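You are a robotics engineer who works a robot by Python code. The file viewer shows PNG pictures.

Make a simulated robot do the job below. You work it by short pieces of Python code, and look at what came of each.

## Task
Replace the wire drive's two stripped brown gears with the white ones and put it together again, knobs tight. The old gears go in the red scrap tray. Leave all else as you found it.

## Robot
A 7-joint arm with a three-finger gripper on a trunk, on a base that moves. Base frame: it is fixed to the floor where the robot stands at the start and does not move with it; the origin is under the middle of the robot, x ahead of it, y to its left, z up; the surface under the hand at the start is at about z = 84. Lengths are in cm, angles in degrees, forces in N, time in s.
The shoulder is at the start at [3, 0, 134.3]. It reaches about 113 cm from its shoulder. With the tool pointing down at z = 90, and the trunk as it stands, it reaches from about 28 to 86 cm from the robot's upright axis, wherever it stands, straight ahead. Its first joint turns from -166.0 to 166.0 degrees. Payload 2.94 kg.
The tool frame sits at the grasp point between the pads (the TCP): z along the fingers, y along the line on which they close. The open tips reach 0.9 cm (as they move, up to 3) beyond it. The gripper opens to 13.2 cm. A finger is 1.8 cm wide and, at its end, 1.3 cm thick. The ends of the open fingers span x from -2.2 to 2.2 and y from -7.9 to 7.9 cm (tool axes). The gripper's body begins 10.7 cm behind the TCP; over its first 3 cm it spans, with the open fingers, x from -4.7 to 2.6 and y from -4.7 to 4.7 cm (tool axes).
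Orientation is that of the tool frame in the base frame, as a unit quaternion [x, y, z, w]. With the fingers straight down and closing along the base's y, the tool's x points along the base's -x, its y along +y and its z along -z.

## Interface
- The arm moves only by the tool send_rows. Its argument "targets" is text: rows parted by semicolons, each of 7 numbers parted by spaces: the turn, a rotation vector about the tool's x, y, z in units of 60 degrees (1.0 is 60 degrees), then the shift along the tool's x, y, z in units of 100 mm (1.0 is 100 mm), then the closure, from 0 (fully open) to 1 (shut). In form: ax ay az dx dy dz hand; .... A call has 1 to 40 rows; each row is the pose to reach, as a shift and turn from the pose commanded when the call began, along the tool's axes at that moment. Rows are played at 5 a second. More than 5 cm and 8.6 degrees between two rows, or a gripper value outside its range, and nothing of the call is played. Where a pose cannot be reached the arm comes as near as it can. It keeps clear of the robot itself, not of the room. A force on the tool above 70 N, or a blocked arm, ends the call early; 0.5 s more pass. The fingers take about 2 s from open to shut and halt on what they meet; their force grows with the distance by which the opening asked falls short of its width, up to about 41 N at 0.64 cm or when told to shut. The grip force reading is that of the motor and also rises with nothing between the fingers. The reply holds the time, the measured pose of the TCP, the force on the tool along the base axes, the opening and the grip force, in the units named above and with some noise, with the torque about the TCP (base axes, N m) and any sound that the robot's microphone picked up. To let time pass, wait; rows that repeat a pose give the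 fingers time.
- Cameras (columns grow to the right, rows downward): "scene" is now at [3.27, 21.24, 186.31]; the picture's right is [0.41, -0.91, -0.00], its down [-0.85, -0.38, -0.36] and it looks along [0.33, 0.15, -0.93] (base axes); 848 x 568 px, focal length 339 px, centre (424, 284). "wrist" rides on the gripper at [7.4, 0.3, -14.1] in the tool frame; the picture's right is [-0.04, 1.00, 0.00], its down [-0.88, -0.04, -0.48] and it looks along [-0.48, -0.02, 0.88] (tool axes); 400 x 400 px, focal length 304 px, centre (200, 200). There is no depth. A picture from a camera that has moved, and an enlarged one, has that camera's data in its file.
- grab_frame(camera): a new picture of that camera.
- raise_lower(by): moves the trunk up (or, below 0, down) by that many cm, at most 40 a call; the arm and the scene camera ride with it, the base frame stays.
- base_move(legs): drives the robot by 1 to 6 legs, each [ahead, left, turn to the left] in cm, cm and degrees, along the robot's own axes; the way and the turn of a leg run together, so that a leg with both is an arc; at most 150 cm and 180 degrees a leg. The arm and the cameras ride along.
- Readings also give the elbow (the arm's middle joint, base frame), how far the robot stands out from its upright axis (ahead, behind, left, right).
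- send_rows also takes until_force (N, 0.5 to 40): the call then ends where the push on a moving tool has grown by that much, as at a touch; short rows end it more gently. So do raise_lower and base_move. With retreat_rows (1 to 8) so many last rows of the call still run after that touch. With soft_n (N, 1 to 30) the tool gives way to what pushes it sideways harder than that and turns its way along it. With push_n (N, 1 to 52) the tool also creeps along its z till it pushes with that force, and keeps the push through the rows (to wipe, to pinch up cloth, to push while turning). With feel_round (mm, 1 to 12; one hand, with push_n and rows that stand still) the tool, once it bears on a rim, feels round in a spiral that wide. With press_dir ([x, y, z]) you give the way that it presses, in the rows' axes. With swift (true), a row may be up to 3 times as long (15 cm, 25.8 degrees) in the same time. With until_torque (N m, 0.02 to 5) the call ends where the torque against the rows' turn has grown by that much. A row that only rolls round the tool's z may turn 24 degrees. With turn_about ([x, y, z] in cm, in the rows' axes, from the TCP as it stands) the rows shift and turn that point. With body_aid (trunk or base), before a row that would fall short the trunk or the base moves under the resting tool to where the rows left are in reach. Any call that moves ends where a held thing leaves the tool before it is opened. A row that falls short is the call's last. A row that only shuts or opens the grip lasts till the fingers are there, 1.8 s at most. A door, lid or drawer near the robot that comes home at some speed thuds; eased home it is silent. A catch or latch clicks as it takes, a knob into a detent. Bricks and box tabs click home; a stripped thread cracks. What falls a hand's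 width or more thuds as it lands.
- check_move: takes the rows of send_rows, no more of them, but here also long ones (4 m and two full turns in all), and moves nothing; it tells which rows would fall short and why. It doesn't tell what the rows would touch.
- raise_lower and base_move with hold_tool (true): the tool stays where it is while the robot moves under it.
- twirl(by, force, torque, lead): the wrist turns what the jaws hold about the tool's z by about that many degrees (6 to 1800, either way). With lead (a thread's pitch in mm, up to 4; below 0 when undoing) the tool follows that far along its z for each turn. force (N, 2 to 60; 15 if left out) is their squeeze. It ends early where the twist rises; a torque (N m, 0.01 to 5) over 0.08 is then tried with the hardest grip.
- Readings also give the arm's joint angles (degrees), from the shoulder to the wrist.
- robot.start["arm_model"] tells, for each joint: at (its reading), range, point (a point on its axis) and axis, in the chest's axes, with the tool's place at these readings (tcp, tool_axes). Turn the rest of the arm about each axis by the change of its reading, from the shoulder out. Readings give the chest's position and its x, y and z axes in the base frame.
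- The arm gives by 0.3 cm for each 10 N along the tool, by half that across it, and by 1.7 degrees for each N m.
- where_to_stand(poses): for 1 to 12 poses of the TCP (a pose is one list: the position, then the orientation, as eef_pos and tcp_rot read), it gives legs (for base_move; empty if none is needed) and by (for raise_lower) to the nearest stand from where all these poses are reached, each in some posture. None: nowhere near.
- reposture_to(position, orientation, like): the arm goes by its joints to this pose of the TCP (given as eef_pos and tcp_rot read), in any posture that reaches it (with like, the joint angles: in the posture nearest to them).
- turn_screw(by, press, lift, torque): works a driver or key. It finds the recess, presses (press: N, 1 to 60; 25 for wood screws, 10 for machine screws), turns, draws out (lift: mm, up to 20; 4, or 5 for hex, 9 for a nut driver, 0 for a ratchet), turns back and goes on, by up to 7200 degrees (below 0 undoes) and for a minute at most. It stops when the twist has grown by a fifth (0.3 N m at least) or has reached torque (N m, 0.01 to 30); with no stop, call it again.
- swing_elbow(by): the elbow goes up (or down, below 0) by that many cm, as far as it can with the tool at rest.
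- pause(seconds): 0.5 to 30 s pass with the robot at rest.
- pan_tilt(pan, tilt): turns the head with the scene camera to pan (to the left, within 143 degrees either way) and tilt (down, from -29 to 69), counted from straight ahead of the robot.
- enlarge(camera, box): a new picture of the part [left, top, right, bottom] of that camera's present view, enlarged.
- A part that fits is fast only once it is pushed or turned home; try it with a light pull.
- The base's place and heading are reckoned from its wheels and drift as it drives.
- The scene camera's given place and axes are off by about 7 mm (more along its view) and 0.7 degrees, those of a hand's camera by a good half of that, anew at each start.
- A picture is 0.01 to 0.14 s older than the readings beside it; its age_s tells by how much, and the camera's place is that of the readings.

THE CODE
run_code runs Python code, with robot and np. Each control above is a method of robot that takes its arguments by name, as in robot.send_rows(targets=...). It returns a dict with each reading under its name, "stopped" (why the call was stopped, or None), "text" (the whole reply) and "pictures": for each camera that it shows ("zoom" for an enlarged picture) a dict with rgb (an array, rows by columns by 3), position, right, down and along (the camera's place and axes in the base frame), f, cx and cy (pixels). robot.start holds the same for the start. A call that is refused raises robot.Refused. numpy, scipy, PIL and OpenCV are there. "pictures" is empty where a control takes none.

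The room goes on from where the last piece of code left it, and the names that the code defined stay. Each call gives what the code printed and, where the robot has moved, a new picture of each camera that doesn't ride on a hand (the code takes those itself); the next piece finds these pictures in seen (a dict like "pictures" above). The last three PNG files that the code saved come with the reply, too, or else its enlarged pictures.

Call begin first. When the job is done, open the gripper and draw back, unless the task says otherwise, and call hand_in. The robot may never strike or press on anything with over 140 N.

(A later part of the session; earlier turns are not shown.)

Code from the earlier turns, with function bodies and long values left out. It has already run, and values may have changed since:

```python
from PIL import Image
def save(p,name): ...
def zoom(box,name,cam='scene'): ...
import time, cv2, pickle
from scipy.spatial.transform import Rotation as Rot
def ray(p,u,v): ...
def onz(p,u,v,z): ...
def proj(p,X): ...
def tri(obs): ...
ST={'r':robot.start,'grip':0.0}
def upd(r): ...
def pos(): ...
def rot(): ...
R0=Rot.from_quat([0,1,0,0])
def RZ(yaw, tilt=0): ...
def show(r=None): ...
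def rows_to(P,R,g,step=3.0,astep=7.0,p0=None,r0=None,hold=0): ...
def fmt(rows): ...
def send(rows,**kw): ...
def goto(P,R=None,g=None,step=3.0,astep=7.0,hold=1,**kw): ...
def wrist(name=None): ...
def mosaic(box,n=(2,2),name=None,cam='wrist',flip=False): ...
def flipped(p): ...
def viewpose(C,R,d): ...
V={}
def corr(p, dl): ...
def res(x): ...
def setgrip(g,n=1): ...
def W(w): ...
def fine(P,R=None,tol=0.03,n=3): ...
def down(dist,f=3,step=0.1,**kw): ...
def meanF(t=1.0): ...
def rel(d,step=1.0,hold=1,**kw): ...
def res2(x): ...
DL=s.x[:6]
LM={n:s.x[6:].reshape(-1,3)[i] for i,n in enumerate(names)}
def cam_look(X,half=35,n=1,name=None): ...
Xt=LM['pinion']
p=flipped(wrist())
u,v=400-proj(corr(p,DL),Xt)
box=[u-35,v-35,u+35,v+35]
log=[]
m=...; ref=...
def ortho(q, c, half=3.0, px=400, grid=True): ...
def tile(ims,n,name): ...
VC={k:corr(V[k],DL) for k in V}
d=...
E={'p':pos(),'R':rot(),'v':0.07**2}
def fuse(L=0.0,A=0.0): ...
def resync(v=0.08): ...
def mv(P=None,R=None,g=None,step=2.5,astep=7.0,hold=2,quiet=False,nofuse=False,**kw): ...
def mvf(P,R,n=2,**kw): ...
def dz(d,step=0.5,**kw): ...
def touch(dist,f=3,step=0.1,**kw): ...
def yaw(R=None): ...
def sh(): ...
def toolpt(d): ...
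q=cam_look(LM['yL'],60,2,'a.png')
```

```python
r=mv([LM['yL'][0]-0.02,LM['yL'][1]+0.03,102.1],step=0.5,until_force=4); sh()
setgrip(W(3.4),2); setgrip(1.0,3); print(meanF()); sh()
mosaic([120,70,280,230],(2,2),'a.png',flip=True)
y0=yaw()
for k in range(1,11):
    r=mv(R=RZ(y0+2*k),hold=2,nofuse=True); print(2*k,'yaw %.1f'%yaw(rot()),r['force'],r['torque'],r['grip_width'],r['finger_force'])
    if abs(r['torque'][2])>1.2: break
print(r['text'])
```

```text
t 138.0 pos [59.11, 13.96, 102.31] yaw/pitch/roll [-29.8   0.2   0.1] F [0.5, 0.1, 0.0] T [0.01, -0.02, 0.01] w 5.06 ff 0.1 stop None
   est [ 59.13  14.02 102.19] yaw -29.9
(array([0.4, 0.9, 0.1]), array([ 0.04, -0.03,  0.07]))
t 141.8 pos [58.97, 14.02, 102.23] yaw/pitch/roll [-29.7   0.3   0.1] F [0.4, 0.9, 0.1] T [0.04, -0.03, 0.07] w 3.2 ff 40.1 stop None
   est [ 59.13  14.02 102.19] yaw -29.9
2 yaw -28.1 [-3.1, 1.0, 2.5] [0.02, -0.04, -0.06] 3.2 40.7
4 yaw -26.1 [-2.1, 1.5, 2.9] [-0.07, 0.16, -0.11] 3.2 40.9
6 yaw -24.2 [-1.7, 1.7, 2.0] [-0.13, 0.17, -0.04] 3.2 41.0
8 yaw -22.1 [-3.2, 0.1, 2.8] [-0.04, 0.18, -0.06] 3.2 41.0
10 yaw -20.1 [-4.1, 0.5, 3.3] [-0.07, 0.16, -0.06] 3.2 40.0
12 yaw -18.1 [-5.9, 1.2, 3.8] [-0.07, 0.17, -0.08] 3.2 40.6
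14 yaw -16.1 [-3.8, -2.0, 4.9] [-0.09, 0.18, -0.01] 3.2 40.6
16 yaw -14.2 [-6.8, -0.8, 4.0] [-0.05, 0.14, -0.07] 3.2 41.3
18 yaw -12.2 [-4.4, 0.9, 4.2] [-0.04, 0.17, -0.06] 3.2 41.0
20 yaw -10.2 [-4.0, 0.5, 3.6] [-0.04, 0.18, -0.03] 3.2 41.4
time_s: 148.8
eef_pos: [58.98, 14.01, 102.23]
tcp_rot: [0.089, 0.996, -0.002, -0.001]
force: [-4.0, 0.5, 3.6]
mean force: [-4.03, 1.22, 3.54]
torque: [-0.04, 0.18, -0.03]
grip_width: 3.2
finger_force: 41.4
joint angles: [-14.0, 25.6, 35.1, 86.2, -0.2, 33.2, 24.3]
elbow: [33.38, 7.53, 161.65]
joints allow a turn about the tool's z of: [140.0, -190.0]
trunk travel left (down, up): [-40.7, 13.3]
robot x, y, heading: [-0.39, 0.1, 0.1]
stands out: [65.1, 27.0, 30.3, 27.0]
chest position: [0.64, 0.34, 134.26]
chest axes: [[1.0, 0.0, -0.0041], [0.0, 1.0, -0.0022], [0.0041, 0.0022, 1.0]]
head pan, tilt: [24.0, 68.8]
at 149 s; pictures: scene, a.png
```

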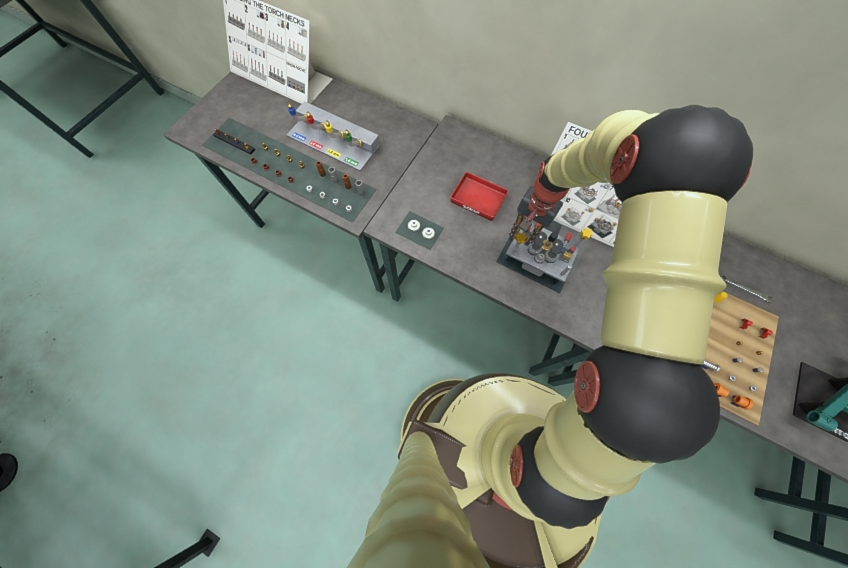

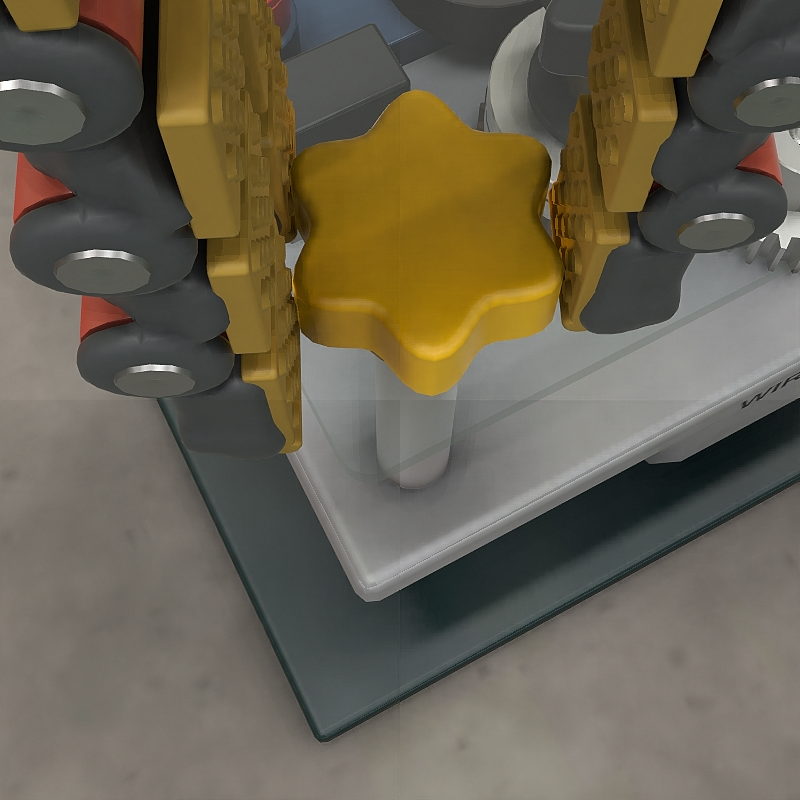

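```python
a=mosaic([120,70,280,230],(1,1),flip=True)
mv(E['p']+[-0.05,0.01,0.07],nofuse=True); print(meanF()); sh()
r=upd(robot.twirl(by=-360,force=15,lead=-1.0)); print(r['text'])
b=mosaic([120,70,280,230],(1,1),flip=True)
tile([a['rgb'],b['rgb']],2,'a.png')
```

```text
(array([-0.5, -1.5,  2.1]), array([-0.16,  0.15, -0.07]))
t 150.5 pos [58.97, 14.02, 102.23] yaw/pitch/roll [-10.3   0.   -0.3] F [-0.5, -1.5, 2.1] T [-0.16, 0.15, -0.07] w 3.2 ff 41.2 stop None
   est [ 59.08  14.03 102.26] yaw -9.9
time_s: 184.1
eef_pos: [59.13, 14.08, 102.44]
tcp_rot: [0.087, 0.996, -0.008, -0.004]
force: [0.7, 0.5, 0.5]
mean force: [-0.38, 0.01, 0.1]
torque: [0.0, 0.02, -0.02]
grip_width: 4.69
finger_force: 0.3
joint angles: [-14.3, 25.1, 36.0, 85.3, -1.3, 34.0, 25.4]
elbow: [33.13, 7.48, 161.88]
trunk travel left (down, up): [-40.7, 13.3]
robot x, y, heading: [-0.39, 0.1, 0.1]
stands out: [65.4, 27.0, 30.3, 27.0]
chest position: [0.67, 0.19, 134.12]
chest axes: [[1.0, 0.0, -0.0051], [0.0, 1.0, -0.0021], [0.0051, 0.0021, 1.0]]
head pan, tilt: [24.0, 68.8]
fingers rolled: -360.0
strokes: 4
at 184 s; pictures: scene, a.png
```

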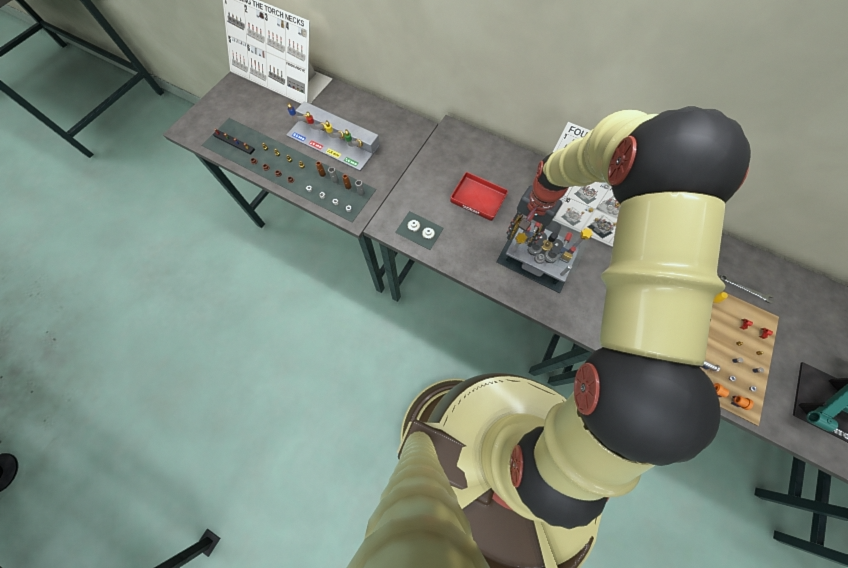

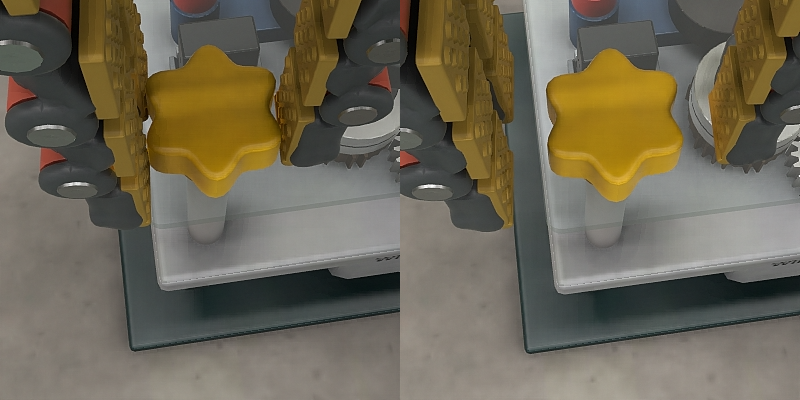

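```python
t0=time.time()
r=upd(robot.twirl(by=-1440,force=15,lead=-1.0)); print(r['text']); print(time.time()-t0)
b=mosaic([120,70,280,230],(2,2),'a.png',flip=True)
```

```text
time_s: 247.1
eef_pos: [58.99, 14.07, 102.54]
tcp_rot: [0.985, -0.171, 0.003, -0.002]
force: [0.7, 0.5, 0.3]
mean force: [-0.01, 0.33, -0.13]
torque: [0.01, 0.0, 0.02]
grip_width: 4.69
finger_force: 0.1
joint angles: [-14.0, 24.4, 36.2, 86.1, 0.0, 32.7, -146.4]
elbow: [32.63, 7.67, 162.29]
trunk travel left (down, up): [-40.7, 13.3]
robot x, y, heading: [-0.39, 0.1, 0.1]
stands out: [68.2, 27.0, 30.3, 27.0]
chest position: [0.67, 0.18, 134.12]
chest axes: [[1.0, 0.0, -0.0051], [0.0, 1.0, -0.0021], [0.0051, 0.0021, 1.0]]
head pan, tilt: [24.0, 68.8]
fingers rolled: -890.0
strokes: 6
49.68124723434448
at 247 s; pictures: scene, a.png
```

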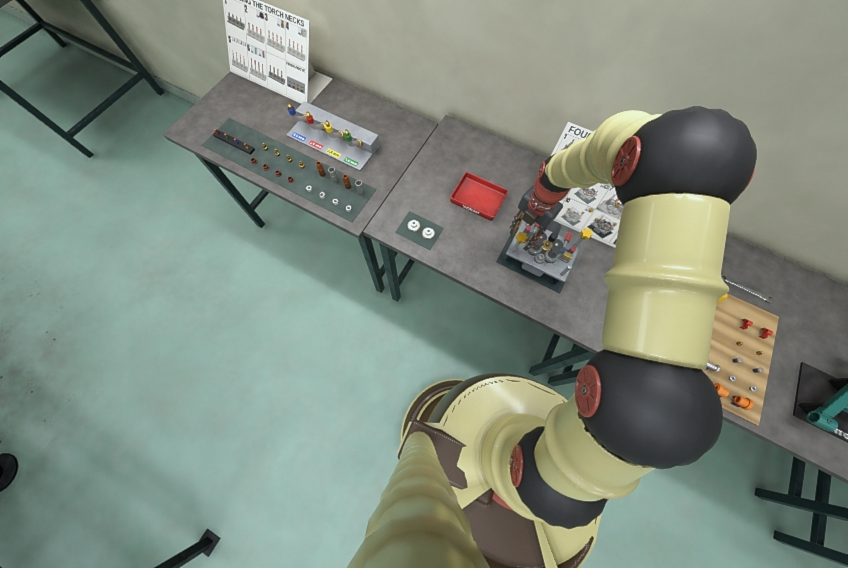

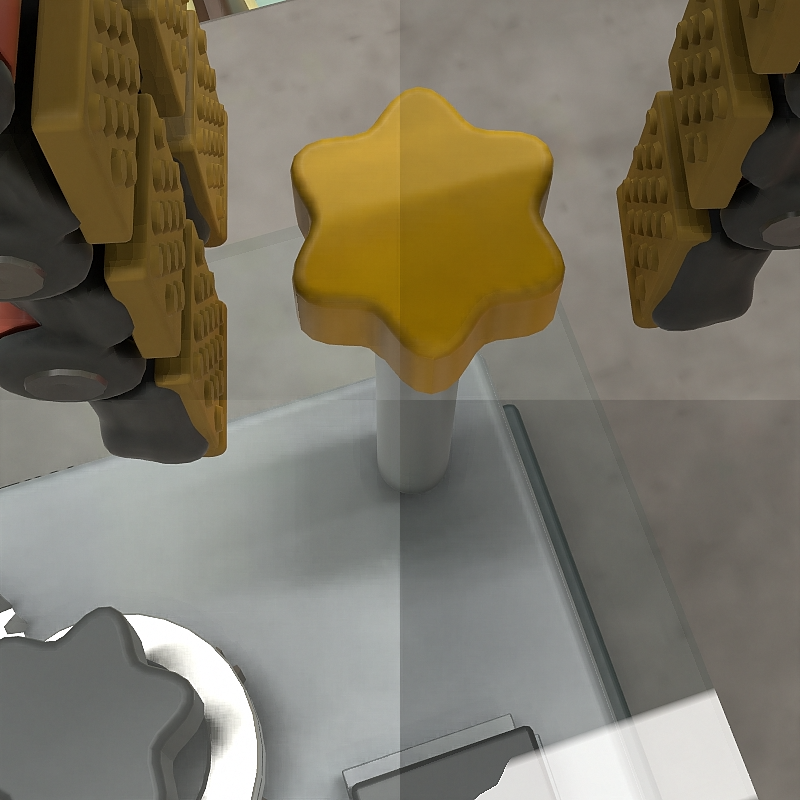

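```python
r=upd(robot.twirl(by=-900,force=15,lead=-1.0)); print(r['text'])
b=mosaic([120,70,280,230],(2,2),'a.png',flip=True)
```

```text
time_s: 264.3
eef_pos: [58.89, 14.1, 103.05]
tcp_rot: [0.985, -0.17, 0.005, -0.001]
force: [-0.7, 0.3, -1.0]
torque: [0.0, -0.01, 0.02]
grip_width: 3.2
finger_force: 40.8
joint angles: [-14.1, 23.6, 36.4, 86.5, -0.1, 32.7, -146.2]
elbow: [32.62, 7.48, 162.65]
trunk travel left (down, up): [-40.7, 13.3]
robot x, y, heading: [-0.39, 0.1, 0.1]
stands out: [68.0, 27.0, 30.3, 27.0]
chest position: [0.66, 0.19, 134.12]
chest axes: [[1.0, 0.0, -0.0051], [0.0, 1.0, -0.0021], [0.0051, 0.0021, 1.0]]
head pan, tilt: [24.0, 68.8]
fingers rolled: -180.0
strokes: 2
stopped: it has come off its thread and is still held
at 264 s; pictures: scene, a.png
```

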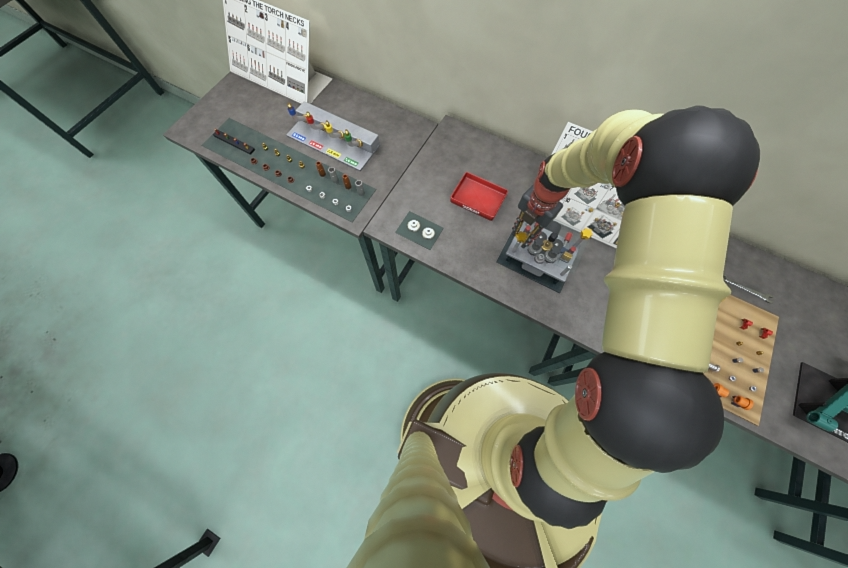

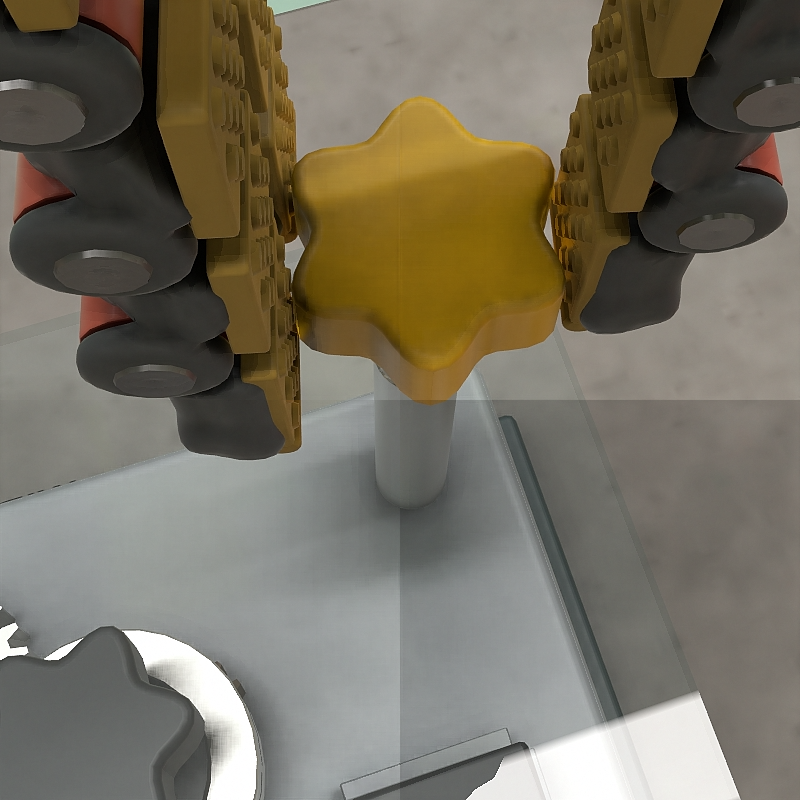

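```python
ST['grip']=1.0; resync()
r=dz(2.5,0.2,until_force=5); sh()
r=dz(5,1.5); 
mv([56,22,112],RZ(80)); mv([52,28,110],RZ(0)); sh()
T1=corr(mosaic([0,0,400,400],(3,3),'a.png',flip=True),DL)
```

```text
t 267.5 pos [58.85, 14.13, 105.61] yaw/pitch/roll [160.4  -0.6   0. ] F [-0.6, 0.9, 1.1] T [-0.01, 0.01, -0.01] w 3.2 ff 41.1 stop None
   est [ 58.87  14.12 105.58] yaw 160.4
t 275.1 pos [52.07, 27.95, 110.07] yaw/pitch/roll [-0.1  0.1  0.2] F [-0.6, 0.0, -0.3] T [0.03, -0.01, -0.01] w 3.2 ff 41.1 stop None
   est [ 52.06  27.96 110.06] yaw -0.0
at 275 s; pictures: scene, a.png
```

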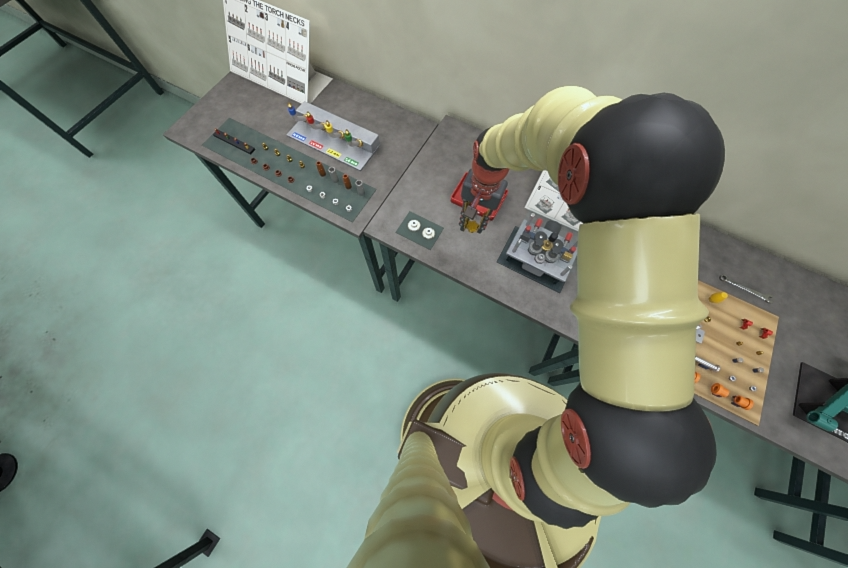

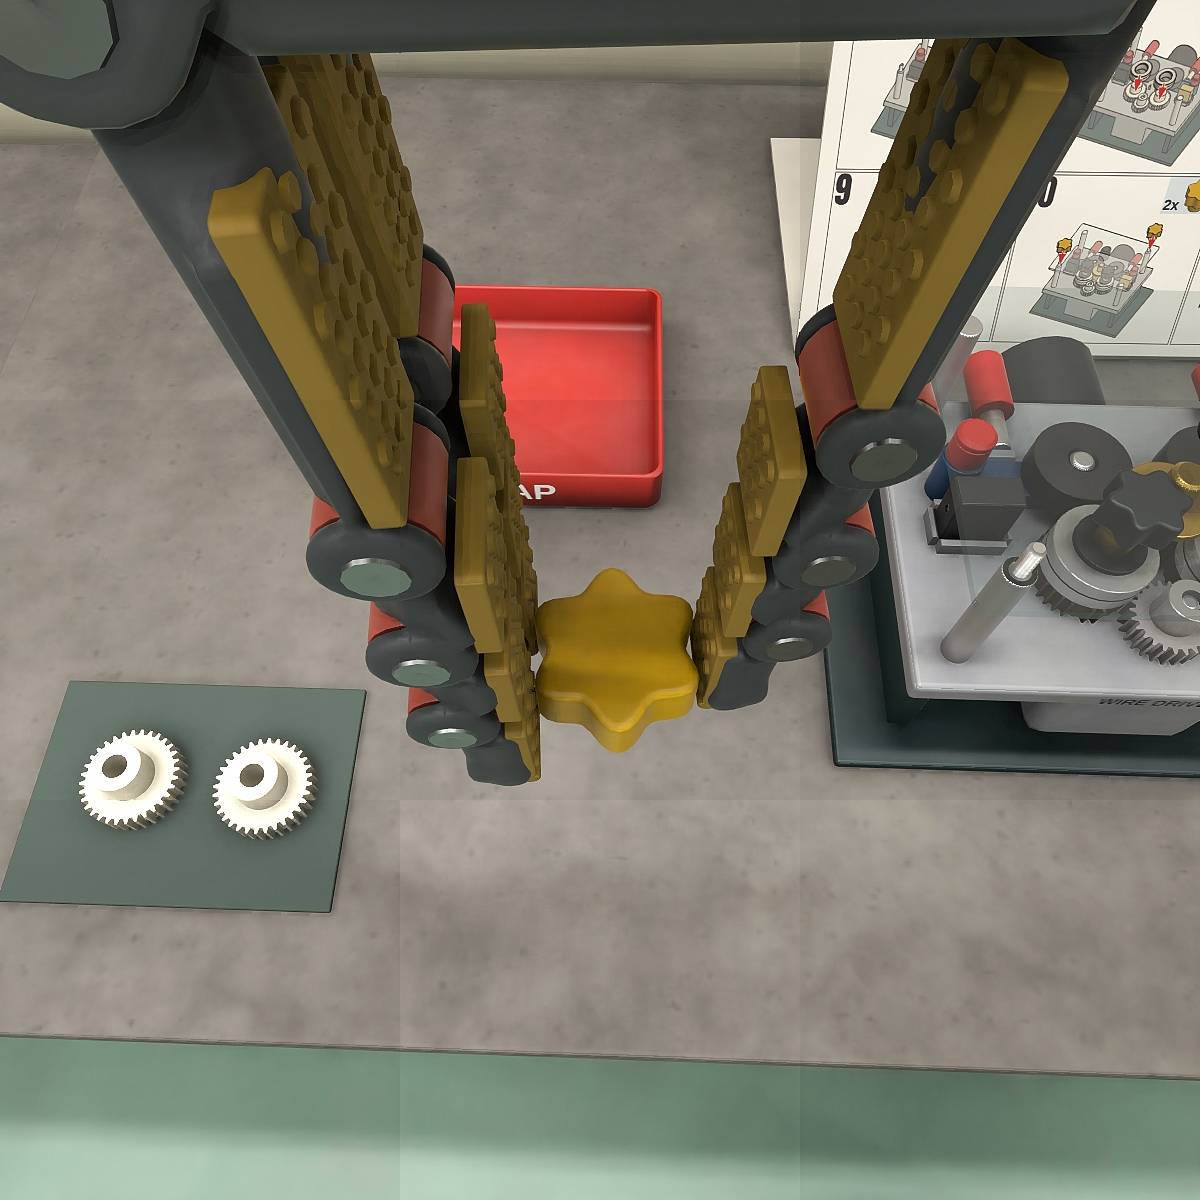

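```python
for n,(u,v,z) in dict(mat1=(366,690,84.1),mat2=(331,911,84.1),mat3=(70,681,84.1),g1=(114,766,86.3),g2=(252,775,86.3),trayFR=(658,506,84),trayBR=(662,292,86.5),baseFL=(834,766,84.2),e1=(0,1036,84),e2=(1199,1078,84)).items(): print(n,onz(T1,u,v,z))
PARK={}
def park(name,xy,zexp,R=None,wopen=5.0,zsafe=None):
    R=R or E['R']
    mv([xy[0],xy[1],E['p'][2]],R)
    mvf([xy[0],xy[1],zexp+1.2],R)
    r=touch(2.5,2.5,0.08); sh(); F,T=meanF(0.5); print('F',F)
    PARK[name]=dict(p=E['p'].copy(),R=E['R'],meas=pos(),w=ST['r']['grip_width'])
    return r
park('yL',(51,22),83.95+102.2-98.05,RZ(0))
mosaic([120,70,280,230],(1,1),'a.png',flip=True);
```

```text
mat1 [61.91 38.65 84.1 ]
mat2 [51.99 39.64 84.1 ]
mat3 [63.38 52.6  84.1 ]
g1 [58.23 48.65 86.3 ]
g2 [57.4  42.75 86.3 ]
trayFR [71.32 23.87 84.  ]
trayBR [84.15 22.46 86.5 ]
baseFL [56.63 17.44 84.2 ]
e1 [48.2  52.39 84.  ]
e2 [43.29  5.67 84.  ]
t 284.3 pos [51.11, 22.06, 88.06] yaw/pitch/roll [-0.1 -0.1 -0. ] F [0.4, -0.1, -0.5] T [0.0, -0.04, 0.01] w 3.2 ff 40.7 stop stopped in row 17: the force on the tool changed by as much as was asked; the commanded pose now lies on the row's line, as far along as the tool got
   est [50.96 22.   88.06] yaw -0.0
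F [ 0.6  1.  -1.5]
at 285 s; pictures: scene, a.png
```

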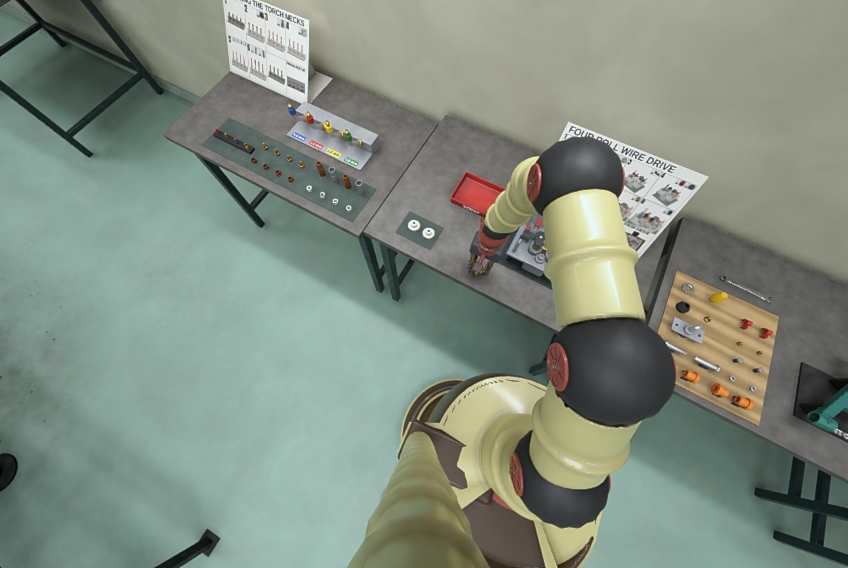

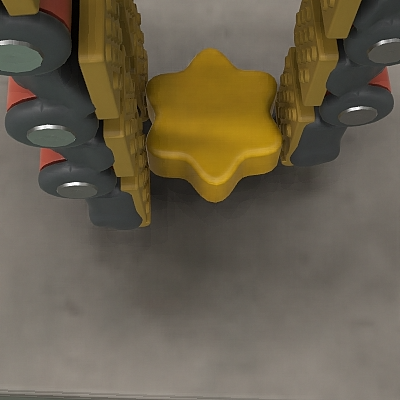

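```python
setgrip(W(3.3),2); setgrip(W(5.0),2)
a=mosaic([120,70,280,230],(1,1),flip=True)
dz(3,1.0); b=mosaic([120,70,280,230],(1,1),flip=True)
mv([51,22,108]); 
mvf([*LM['yR'][:2],107],RZ(-30)); sh()
q=cam_look(LM['yR'],60,2,'b.png')
tile([a['rgb'],b['rgb'],ortho(q,LM['yR'],2.5)],3,'a.png')
```

```text
t 295.3 pos [68.4, -3.45, 107.04] yaw/pitch/roll [-30.3  -0.4   0. ] F [0.0, 0.3, 0.4] T [0.03, 0.04, -0.02] w 5.0 ff 0.1 stop None
   est [ 68.41  -3.47 107.01] yaw -30.0
at 295 s; pictures: scene, b.png, a.png
```

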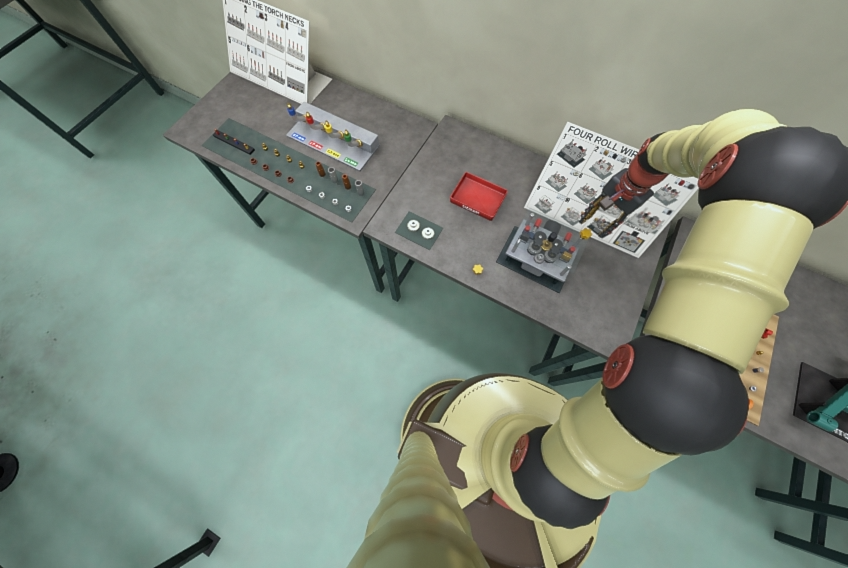

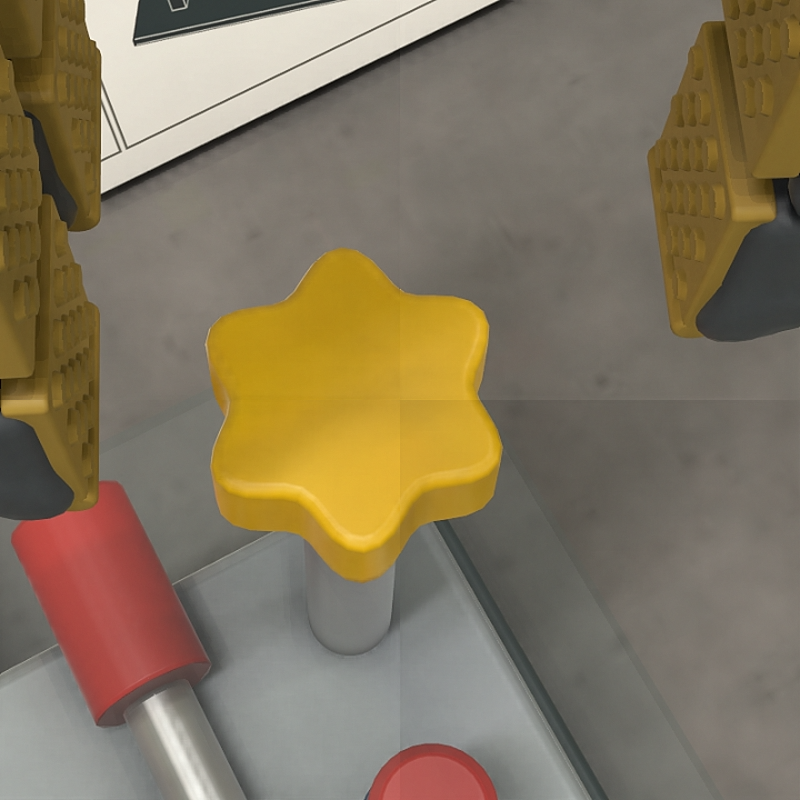

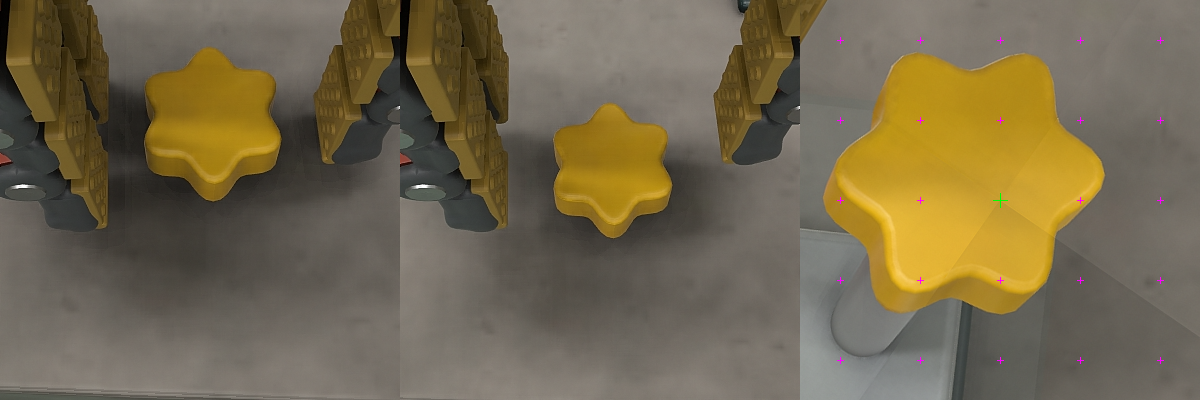

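```python
upd(robot.pause(seconds=1)); sh()
q=cam_look(LM['yR'],60,1); o1=ortho(q,LM['yR'],2.5)
setgrip(0.0,1)
mv(viewpose([63.8,5.3,96],RZ(0),33),RZ(0)); upd(robot.pause(seconds=1)); sh()
q=corr(mosaic([70,70,330,330],(3,3),flip=True),DL); Q2=q
tile([o1]+[ortho(q,LM[n],2.5) for n in ('yR','postBL','postFR','pinion','handle')],3,'a.png'); save(q,'b.png')
```

```text
t 296.3 pos [68.43, -3.44, 107.03] yaw/pitch/roll [-30.3  -0.4   0. ] F [-0.1, -0.1, 0.7] T [-0.02, 0.01, 0.03] w 5.0 ff 0.0 stop None
   est [ 68.41  -3.47 107.01] yaw -30.0
t 301.2 pos [55.28, 5.67, 110.95] yaw/pitch/roll [-0.1  0.2  0.1] F [0.3, 0.1, 0.5] T [-0.01, 0.02, 0.02] w 13.15 ff 0.1 stop None
   est [ 55.3    5.67 110.95] yaw -0.1
at 301 s; pictures: scene, a.png, b.png
```

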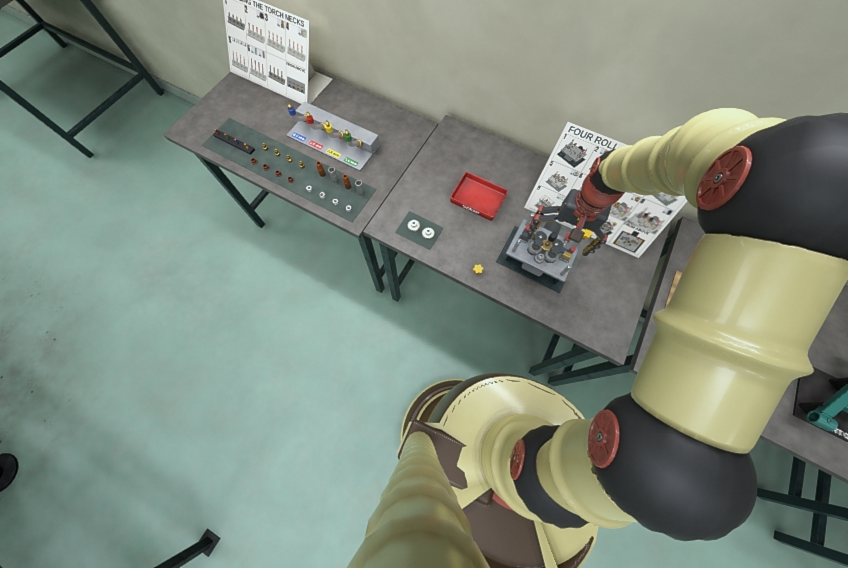

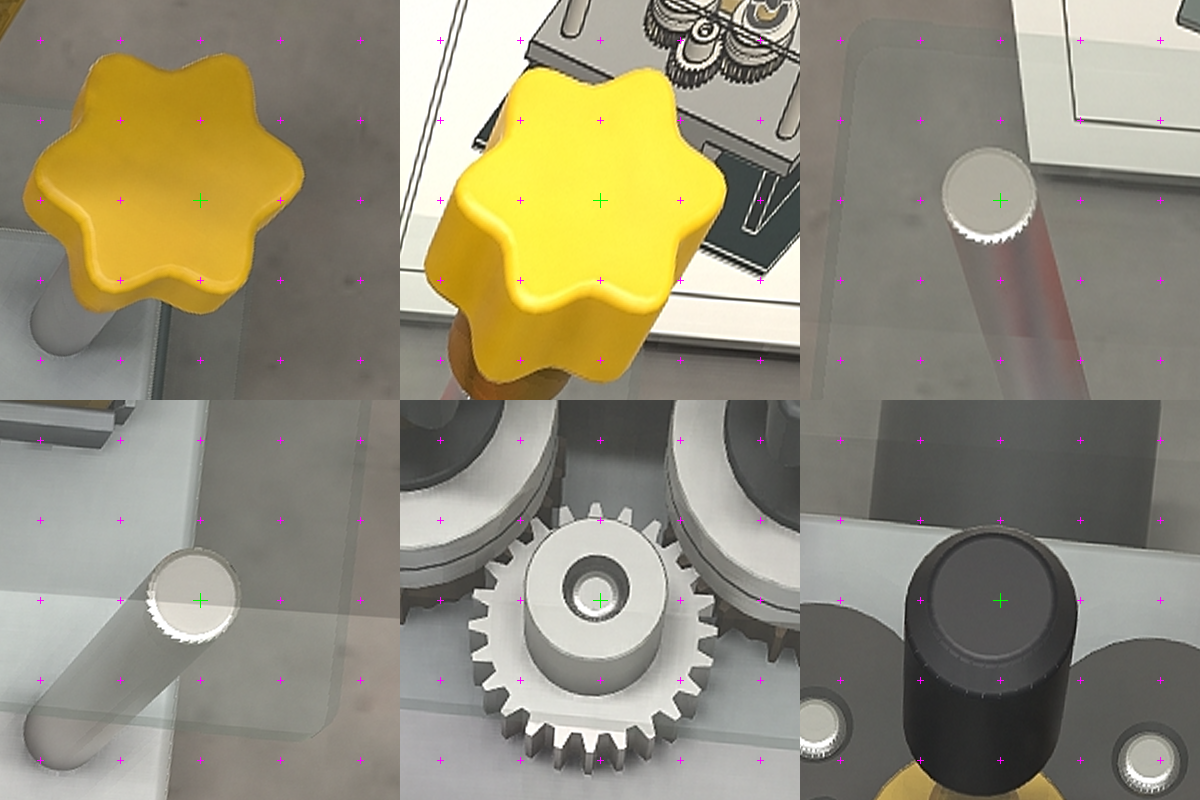

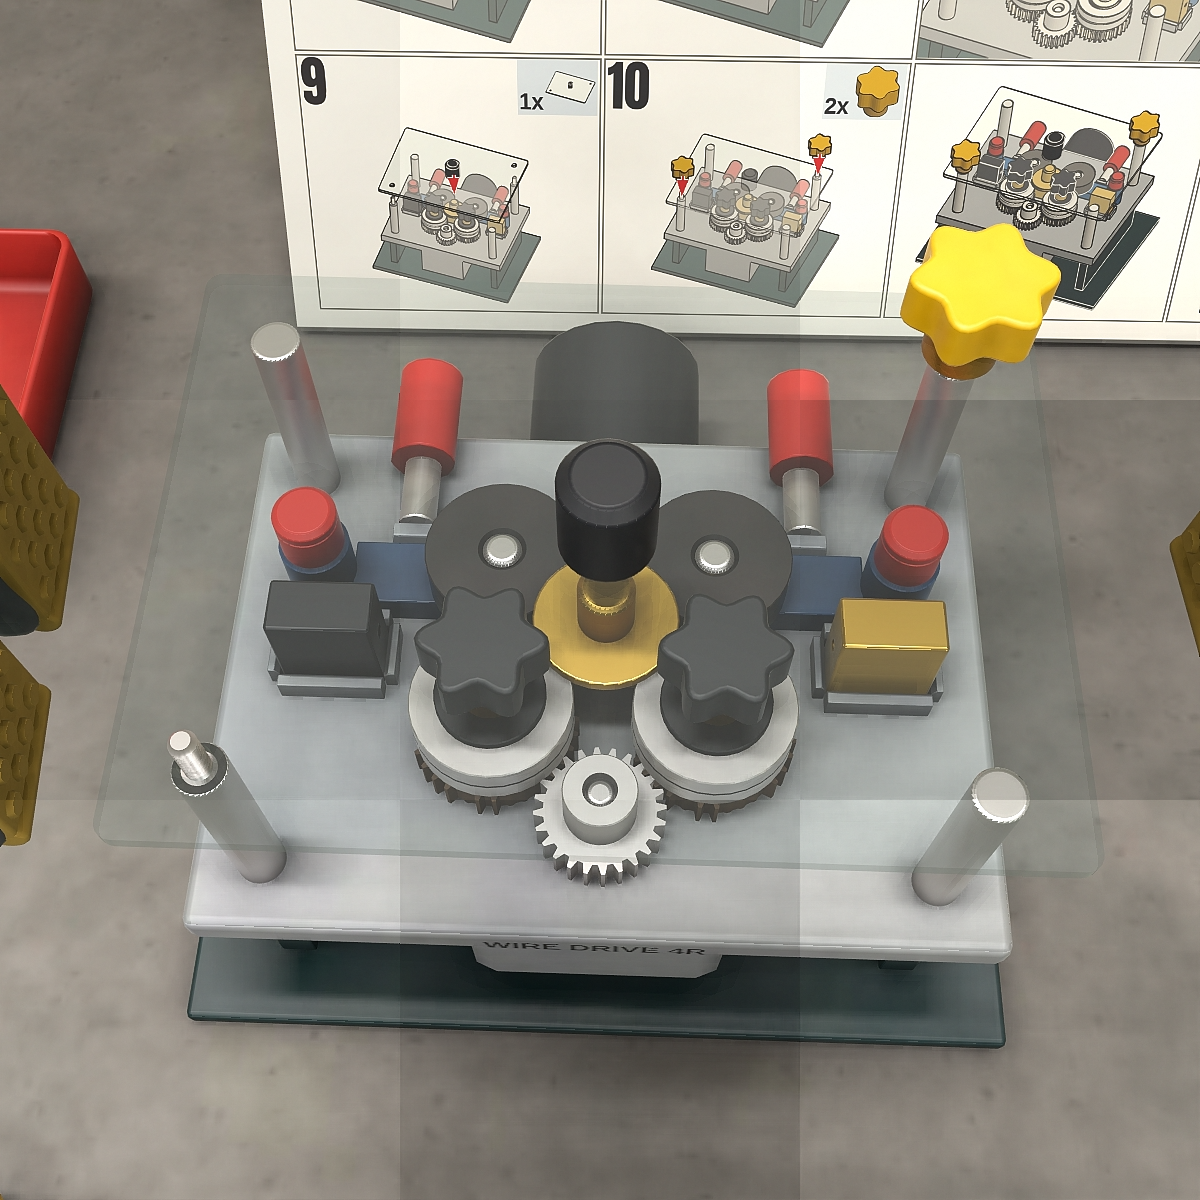

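```python
setgrip(W(5.0),1)
ims=[]
mvf([*LM['yR'][:2],107],RZ(-30)); sh()
q=cam_look(LM['yR'],60,1); ims.append(ortho(q,LM['yR'],2.5))
mvf([*LM['yR'][:2],105.5],RZ(-30)); sh()
q=cam_look(LM['yR'],60,1); ims.append(ortho(q,LM['yR'],2.5))
mvf([*LM['yR'][:2],104.5],RZ(-30)); sh()
q=cam_look(LM['yR'],60,1); ims.append(ortho(q,LM['yR'],2.5))
tile(ims,3,'a.png'); print(ST['r']['text'])
```

```text
t 307.0 pos [68.32, -3.45, 106.93] yaw/pitch/roll [-29.8  -0.1   0.1] F [0.6, 0.3, -0.9] T [0.01, 0.01, 0.02] w 4.94 ff 0.1 stop None
   est [ 68.38  -3.47 106.98] yaw -30.0
t 309.5 pos [68.46, -3.56, 105.45] yaw/pitch/roll [-30.1  -0.    0.1] F [0.5, 0.2, -0.3] T [0.0, 0.0, -0.01] w 4.94 ff 0.0 stop None
   est [ 68.42  -3.5  105.49] yaw -30.0
t 310.2 pos [68.49, -3.51, 104.47] yaw/pitch/roll [-30.1   0.1   0.1] F [-0.4, 0.3, -0.1] T [0.01, 0.01, 0.01] w 4.94 ff 0.1 stop None
   est [ 68.43  -3.49 104.49] yaw -30.0
time_s: 310.2
eef_pos: [68.49, -3.51, 104.47]
tcp_rot: [0.26, 0.966, 0.001, -0.001]
force: [-0.4, 0.3, -0.1]
mean force: [-0.18, 0.2, 0.15]
torque: [0.01, 0.01, 0.01]
grip_width: 4.94
finger_force: 0.1
joint angles: [3.1, 32.5, 30.8, 74.3, 0.1, 42.2, 26.9]
elbow: [37.05, -1.77, 159.44]
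joints allow a turn about the tool's z of: [140.0, -200.0]
trunk travel left (down, up): [-40.7, 13.3]
robot x, y, heading: [-0.39, 0.1, 0.1]
stands out: [73.9, 27.0, 30.0, 27.0]
chest position: [0.77, 0.07, 134.28]
chest axes: [[1.0, 0.0, -0.0061], [0.0, 1.0, -0.0007], [0.0061, 0.0007, 1.0]]
head pan, tilt: [24.0, 68.8]
at 310 s; pictures: scene, a.png
```

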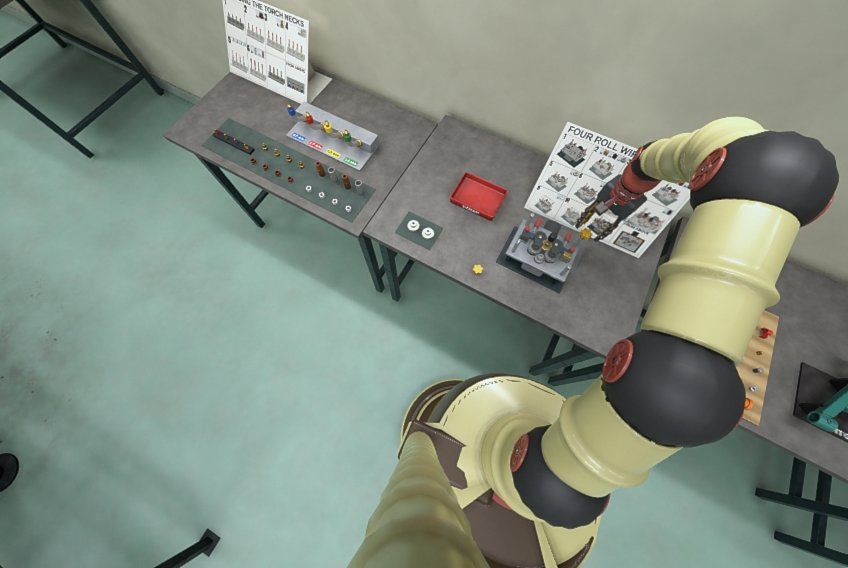

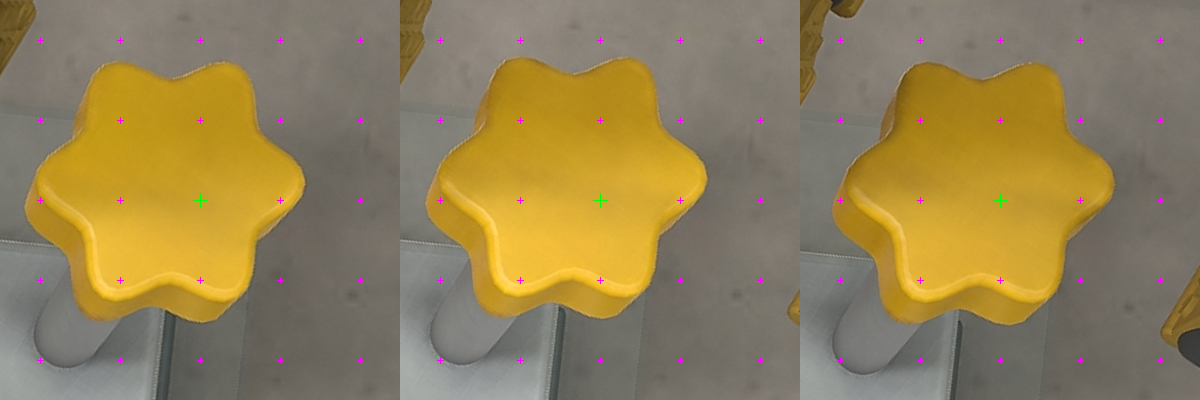

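```python
dz(6,2.0); setgrip(0.0,1)
CV=[]
plan=[((66,-8,111),0,0),((52,-8,109),0,0),((50,6,108),0,0),((52,20,109),0,0),((66,18,111),0,0),((62,5,109),0,0),((56,5,122),0,0),
      ((64,5,113),0,-22),((46,5,106),0,18),((58,-6,110),45,0),((66,0,109),90,0),((60,12,110),-45,0),((62,16,109),-90,0),((68,4,110),-140,0)]
for P,yw,tl in plan:
    R=RZ(yw,tl); r=mv(P,R); upd(robot.pause(seconds=0.6))
    m=mosaic([0,0,400,400],(3,3),flip=True); m['est']=(E['p'].copy(),E['R']); CV.append(m); print(P,pos(),r['stopped'])
tile([cv2.resize(m['rgb'],(300,300),interpolation=cv2.INTER_AREA) for m in CV],5,'a.png')
```

```text
(66, -8, 111) [ 65.71  -8.07 111.06] None
(52, -8, 109) [ 52.12  -8.   108.92] None
(50, 6, 108) [ 49.89   6.13 108.2 ] None
(52, 20, 109) [ 52.13  20.09 108.79] None
(66, 18, 111) [ 66.08  17.98 111.  ] None
(62, 5, 109) [ 61.99   5.02 109.07] None
(56, 5, 122) [ 56.13   4.86 122.03] None
(64, 5, 113) [ 63.82   5.02 112.99] None
(46, 5, 106) [ 46.07   4.91 105.87] None
(58, -6, 110) [ 58.    -5.88 110.02] None
(66, 0, 109) [ 66.22   0.11 108.91] None
(60, 12, 110) [ 59.98  11.89 110.07] None
(62, 16, 109) [ 61.97  16.07 108.93] None
(68, 4, 110) [ 67.94   3.89 110.08] None
at 353 s; pictures: scene, a.png
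```

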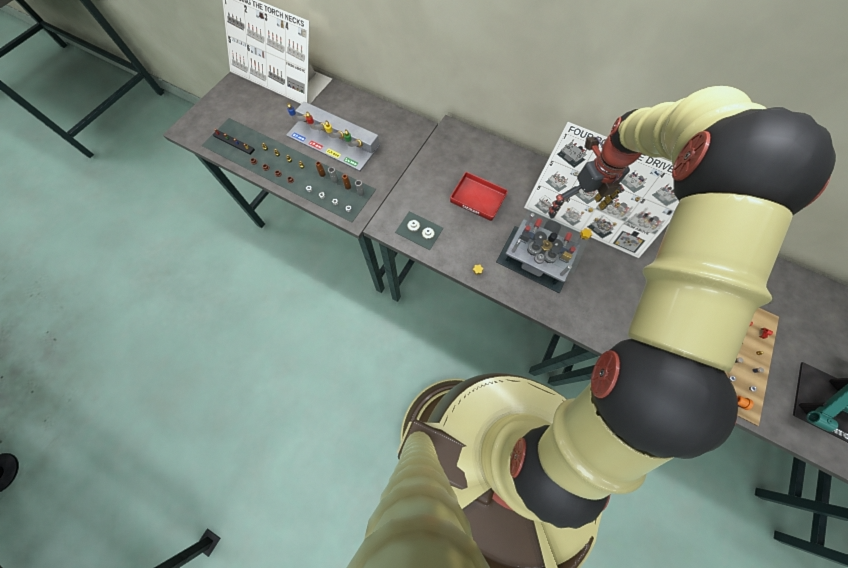

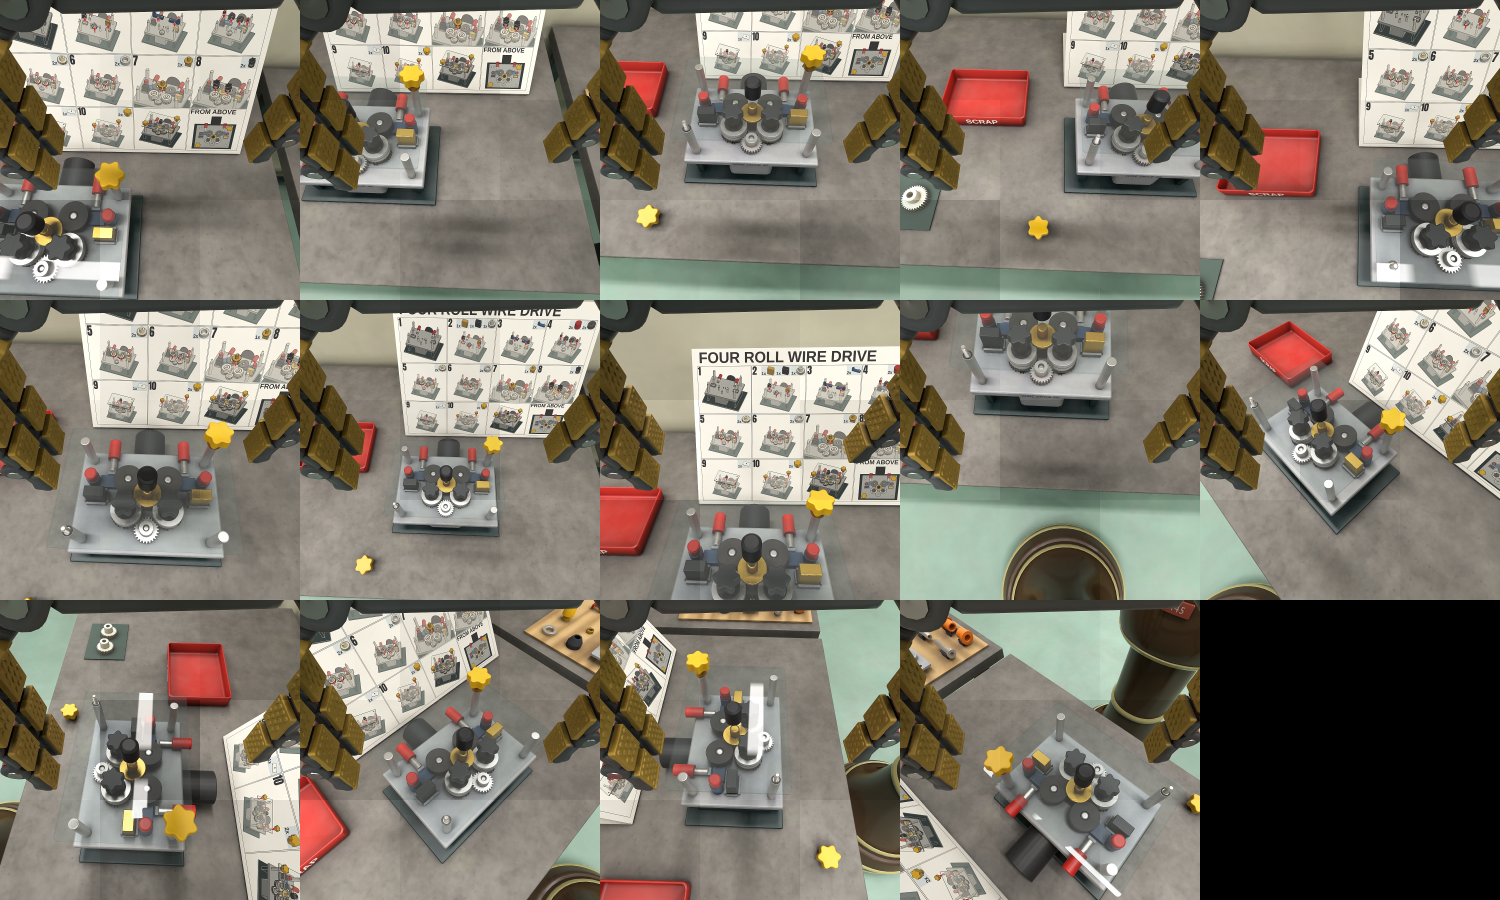

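```python
t0=time.time()
keys=list(V); ALL=[V[k] for k in keys]+CV
sift=cv2.SIFT_create(nfeatures=5000,contrastThreshold=0.015)
FE=[]
for i,m in enumerate(ALL):
    g=cv2.cvtColor(m['rgb'],cv2.COLOR_RGB2GRAY)
    mask=np.full(g.shape,255,np.uint8)
    for s_ in (400,800): mask[s_-6:s_+6]=0; mask[:,s_-6:s_+6]=0
    if i>=len(keys):
        mask[:130]=0; mask[:780,:290]=0; mask[:660,960:]=0
    kp,de=sift.detectAndCompute(g,mask); FE.append((np.array([k.pt for k in kp])+0.25,de))
def bear(m,uv): return np.c_[(uv[:,0]-m['cx'])/m['f'],(uv[:,1]-m['cy'])/m['f'],np.ones(len(uv))]
def AM(q):
    A=np.c_[q['right'],q['down'],q['along']]; u,_,vt=np.linalg.svd(A); return u@vt
def samp(Ai,ci,Aj,cj,bi,bj):
    Rm=Aj.T@Ai; t=Aj.T@(ci-cj); t=t/np.linalg.norm(t)
    Em=np.array([[0,-t[2],t[1]],[t[2],0,-t[0]],[-t[1],t[0],0]])@Rm
    l=bi@Em.T; l2=bj@Em
    return np.sum(l*bj,1)/np.sqrt(l[:,0]**2+l[:,1]**2+l2[:,0]**2+l2[:,1]**2)
bf=cv2.BFMatcher(); PAIRS=[]
QQ=[corr(m,DL) for m in ALL]
rng=np.random.default_rng(0)
for i in range(len(ALL)):
    for j in range(i+1,len(ALL)):
        if np.linalg.norm(QQ[i]['position']-QQ[j]['position'])<3: continue
        mm=[a for a,b in bf.knnMatch(FE[i][1],FE[j][1],k=2) if a.distance<0.7*b.distance]
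        if len(mm)<15: continue
        bi=bear(ALL[i],FE[i][0][[a.queryIdx for a in mm]]); bj=bear(ALL[j],FE[j][0][[a.trainIdx for a in mm]])
        e=samp(AM(QQ[i]),QQ[i]['position'],AM(QQ[j]),QQ[j]['position'],bi,bj); ok=np.where(np.abs(e)<0.02)[0]
        if len(ok)<12: continue
        ok=rng.permutation(ok)[:120]; PAIRS.append((i,j,bi[ok],bj[ok]))
print(len(PAIRS),sum(len(p[2]) for p in PAIRS),time.time()-t0)
print(np.bincount([p[0] for p in PAIRS]+[p[1] for p in PAIRS]))
```

```text
133 10041 27.67781114578247
[16 15  3 17  3 16 15 16 15 15 15 15 17 14  5 15 16 16  8 14]
at 353 s; pictures: none, as the robot has not moved
```

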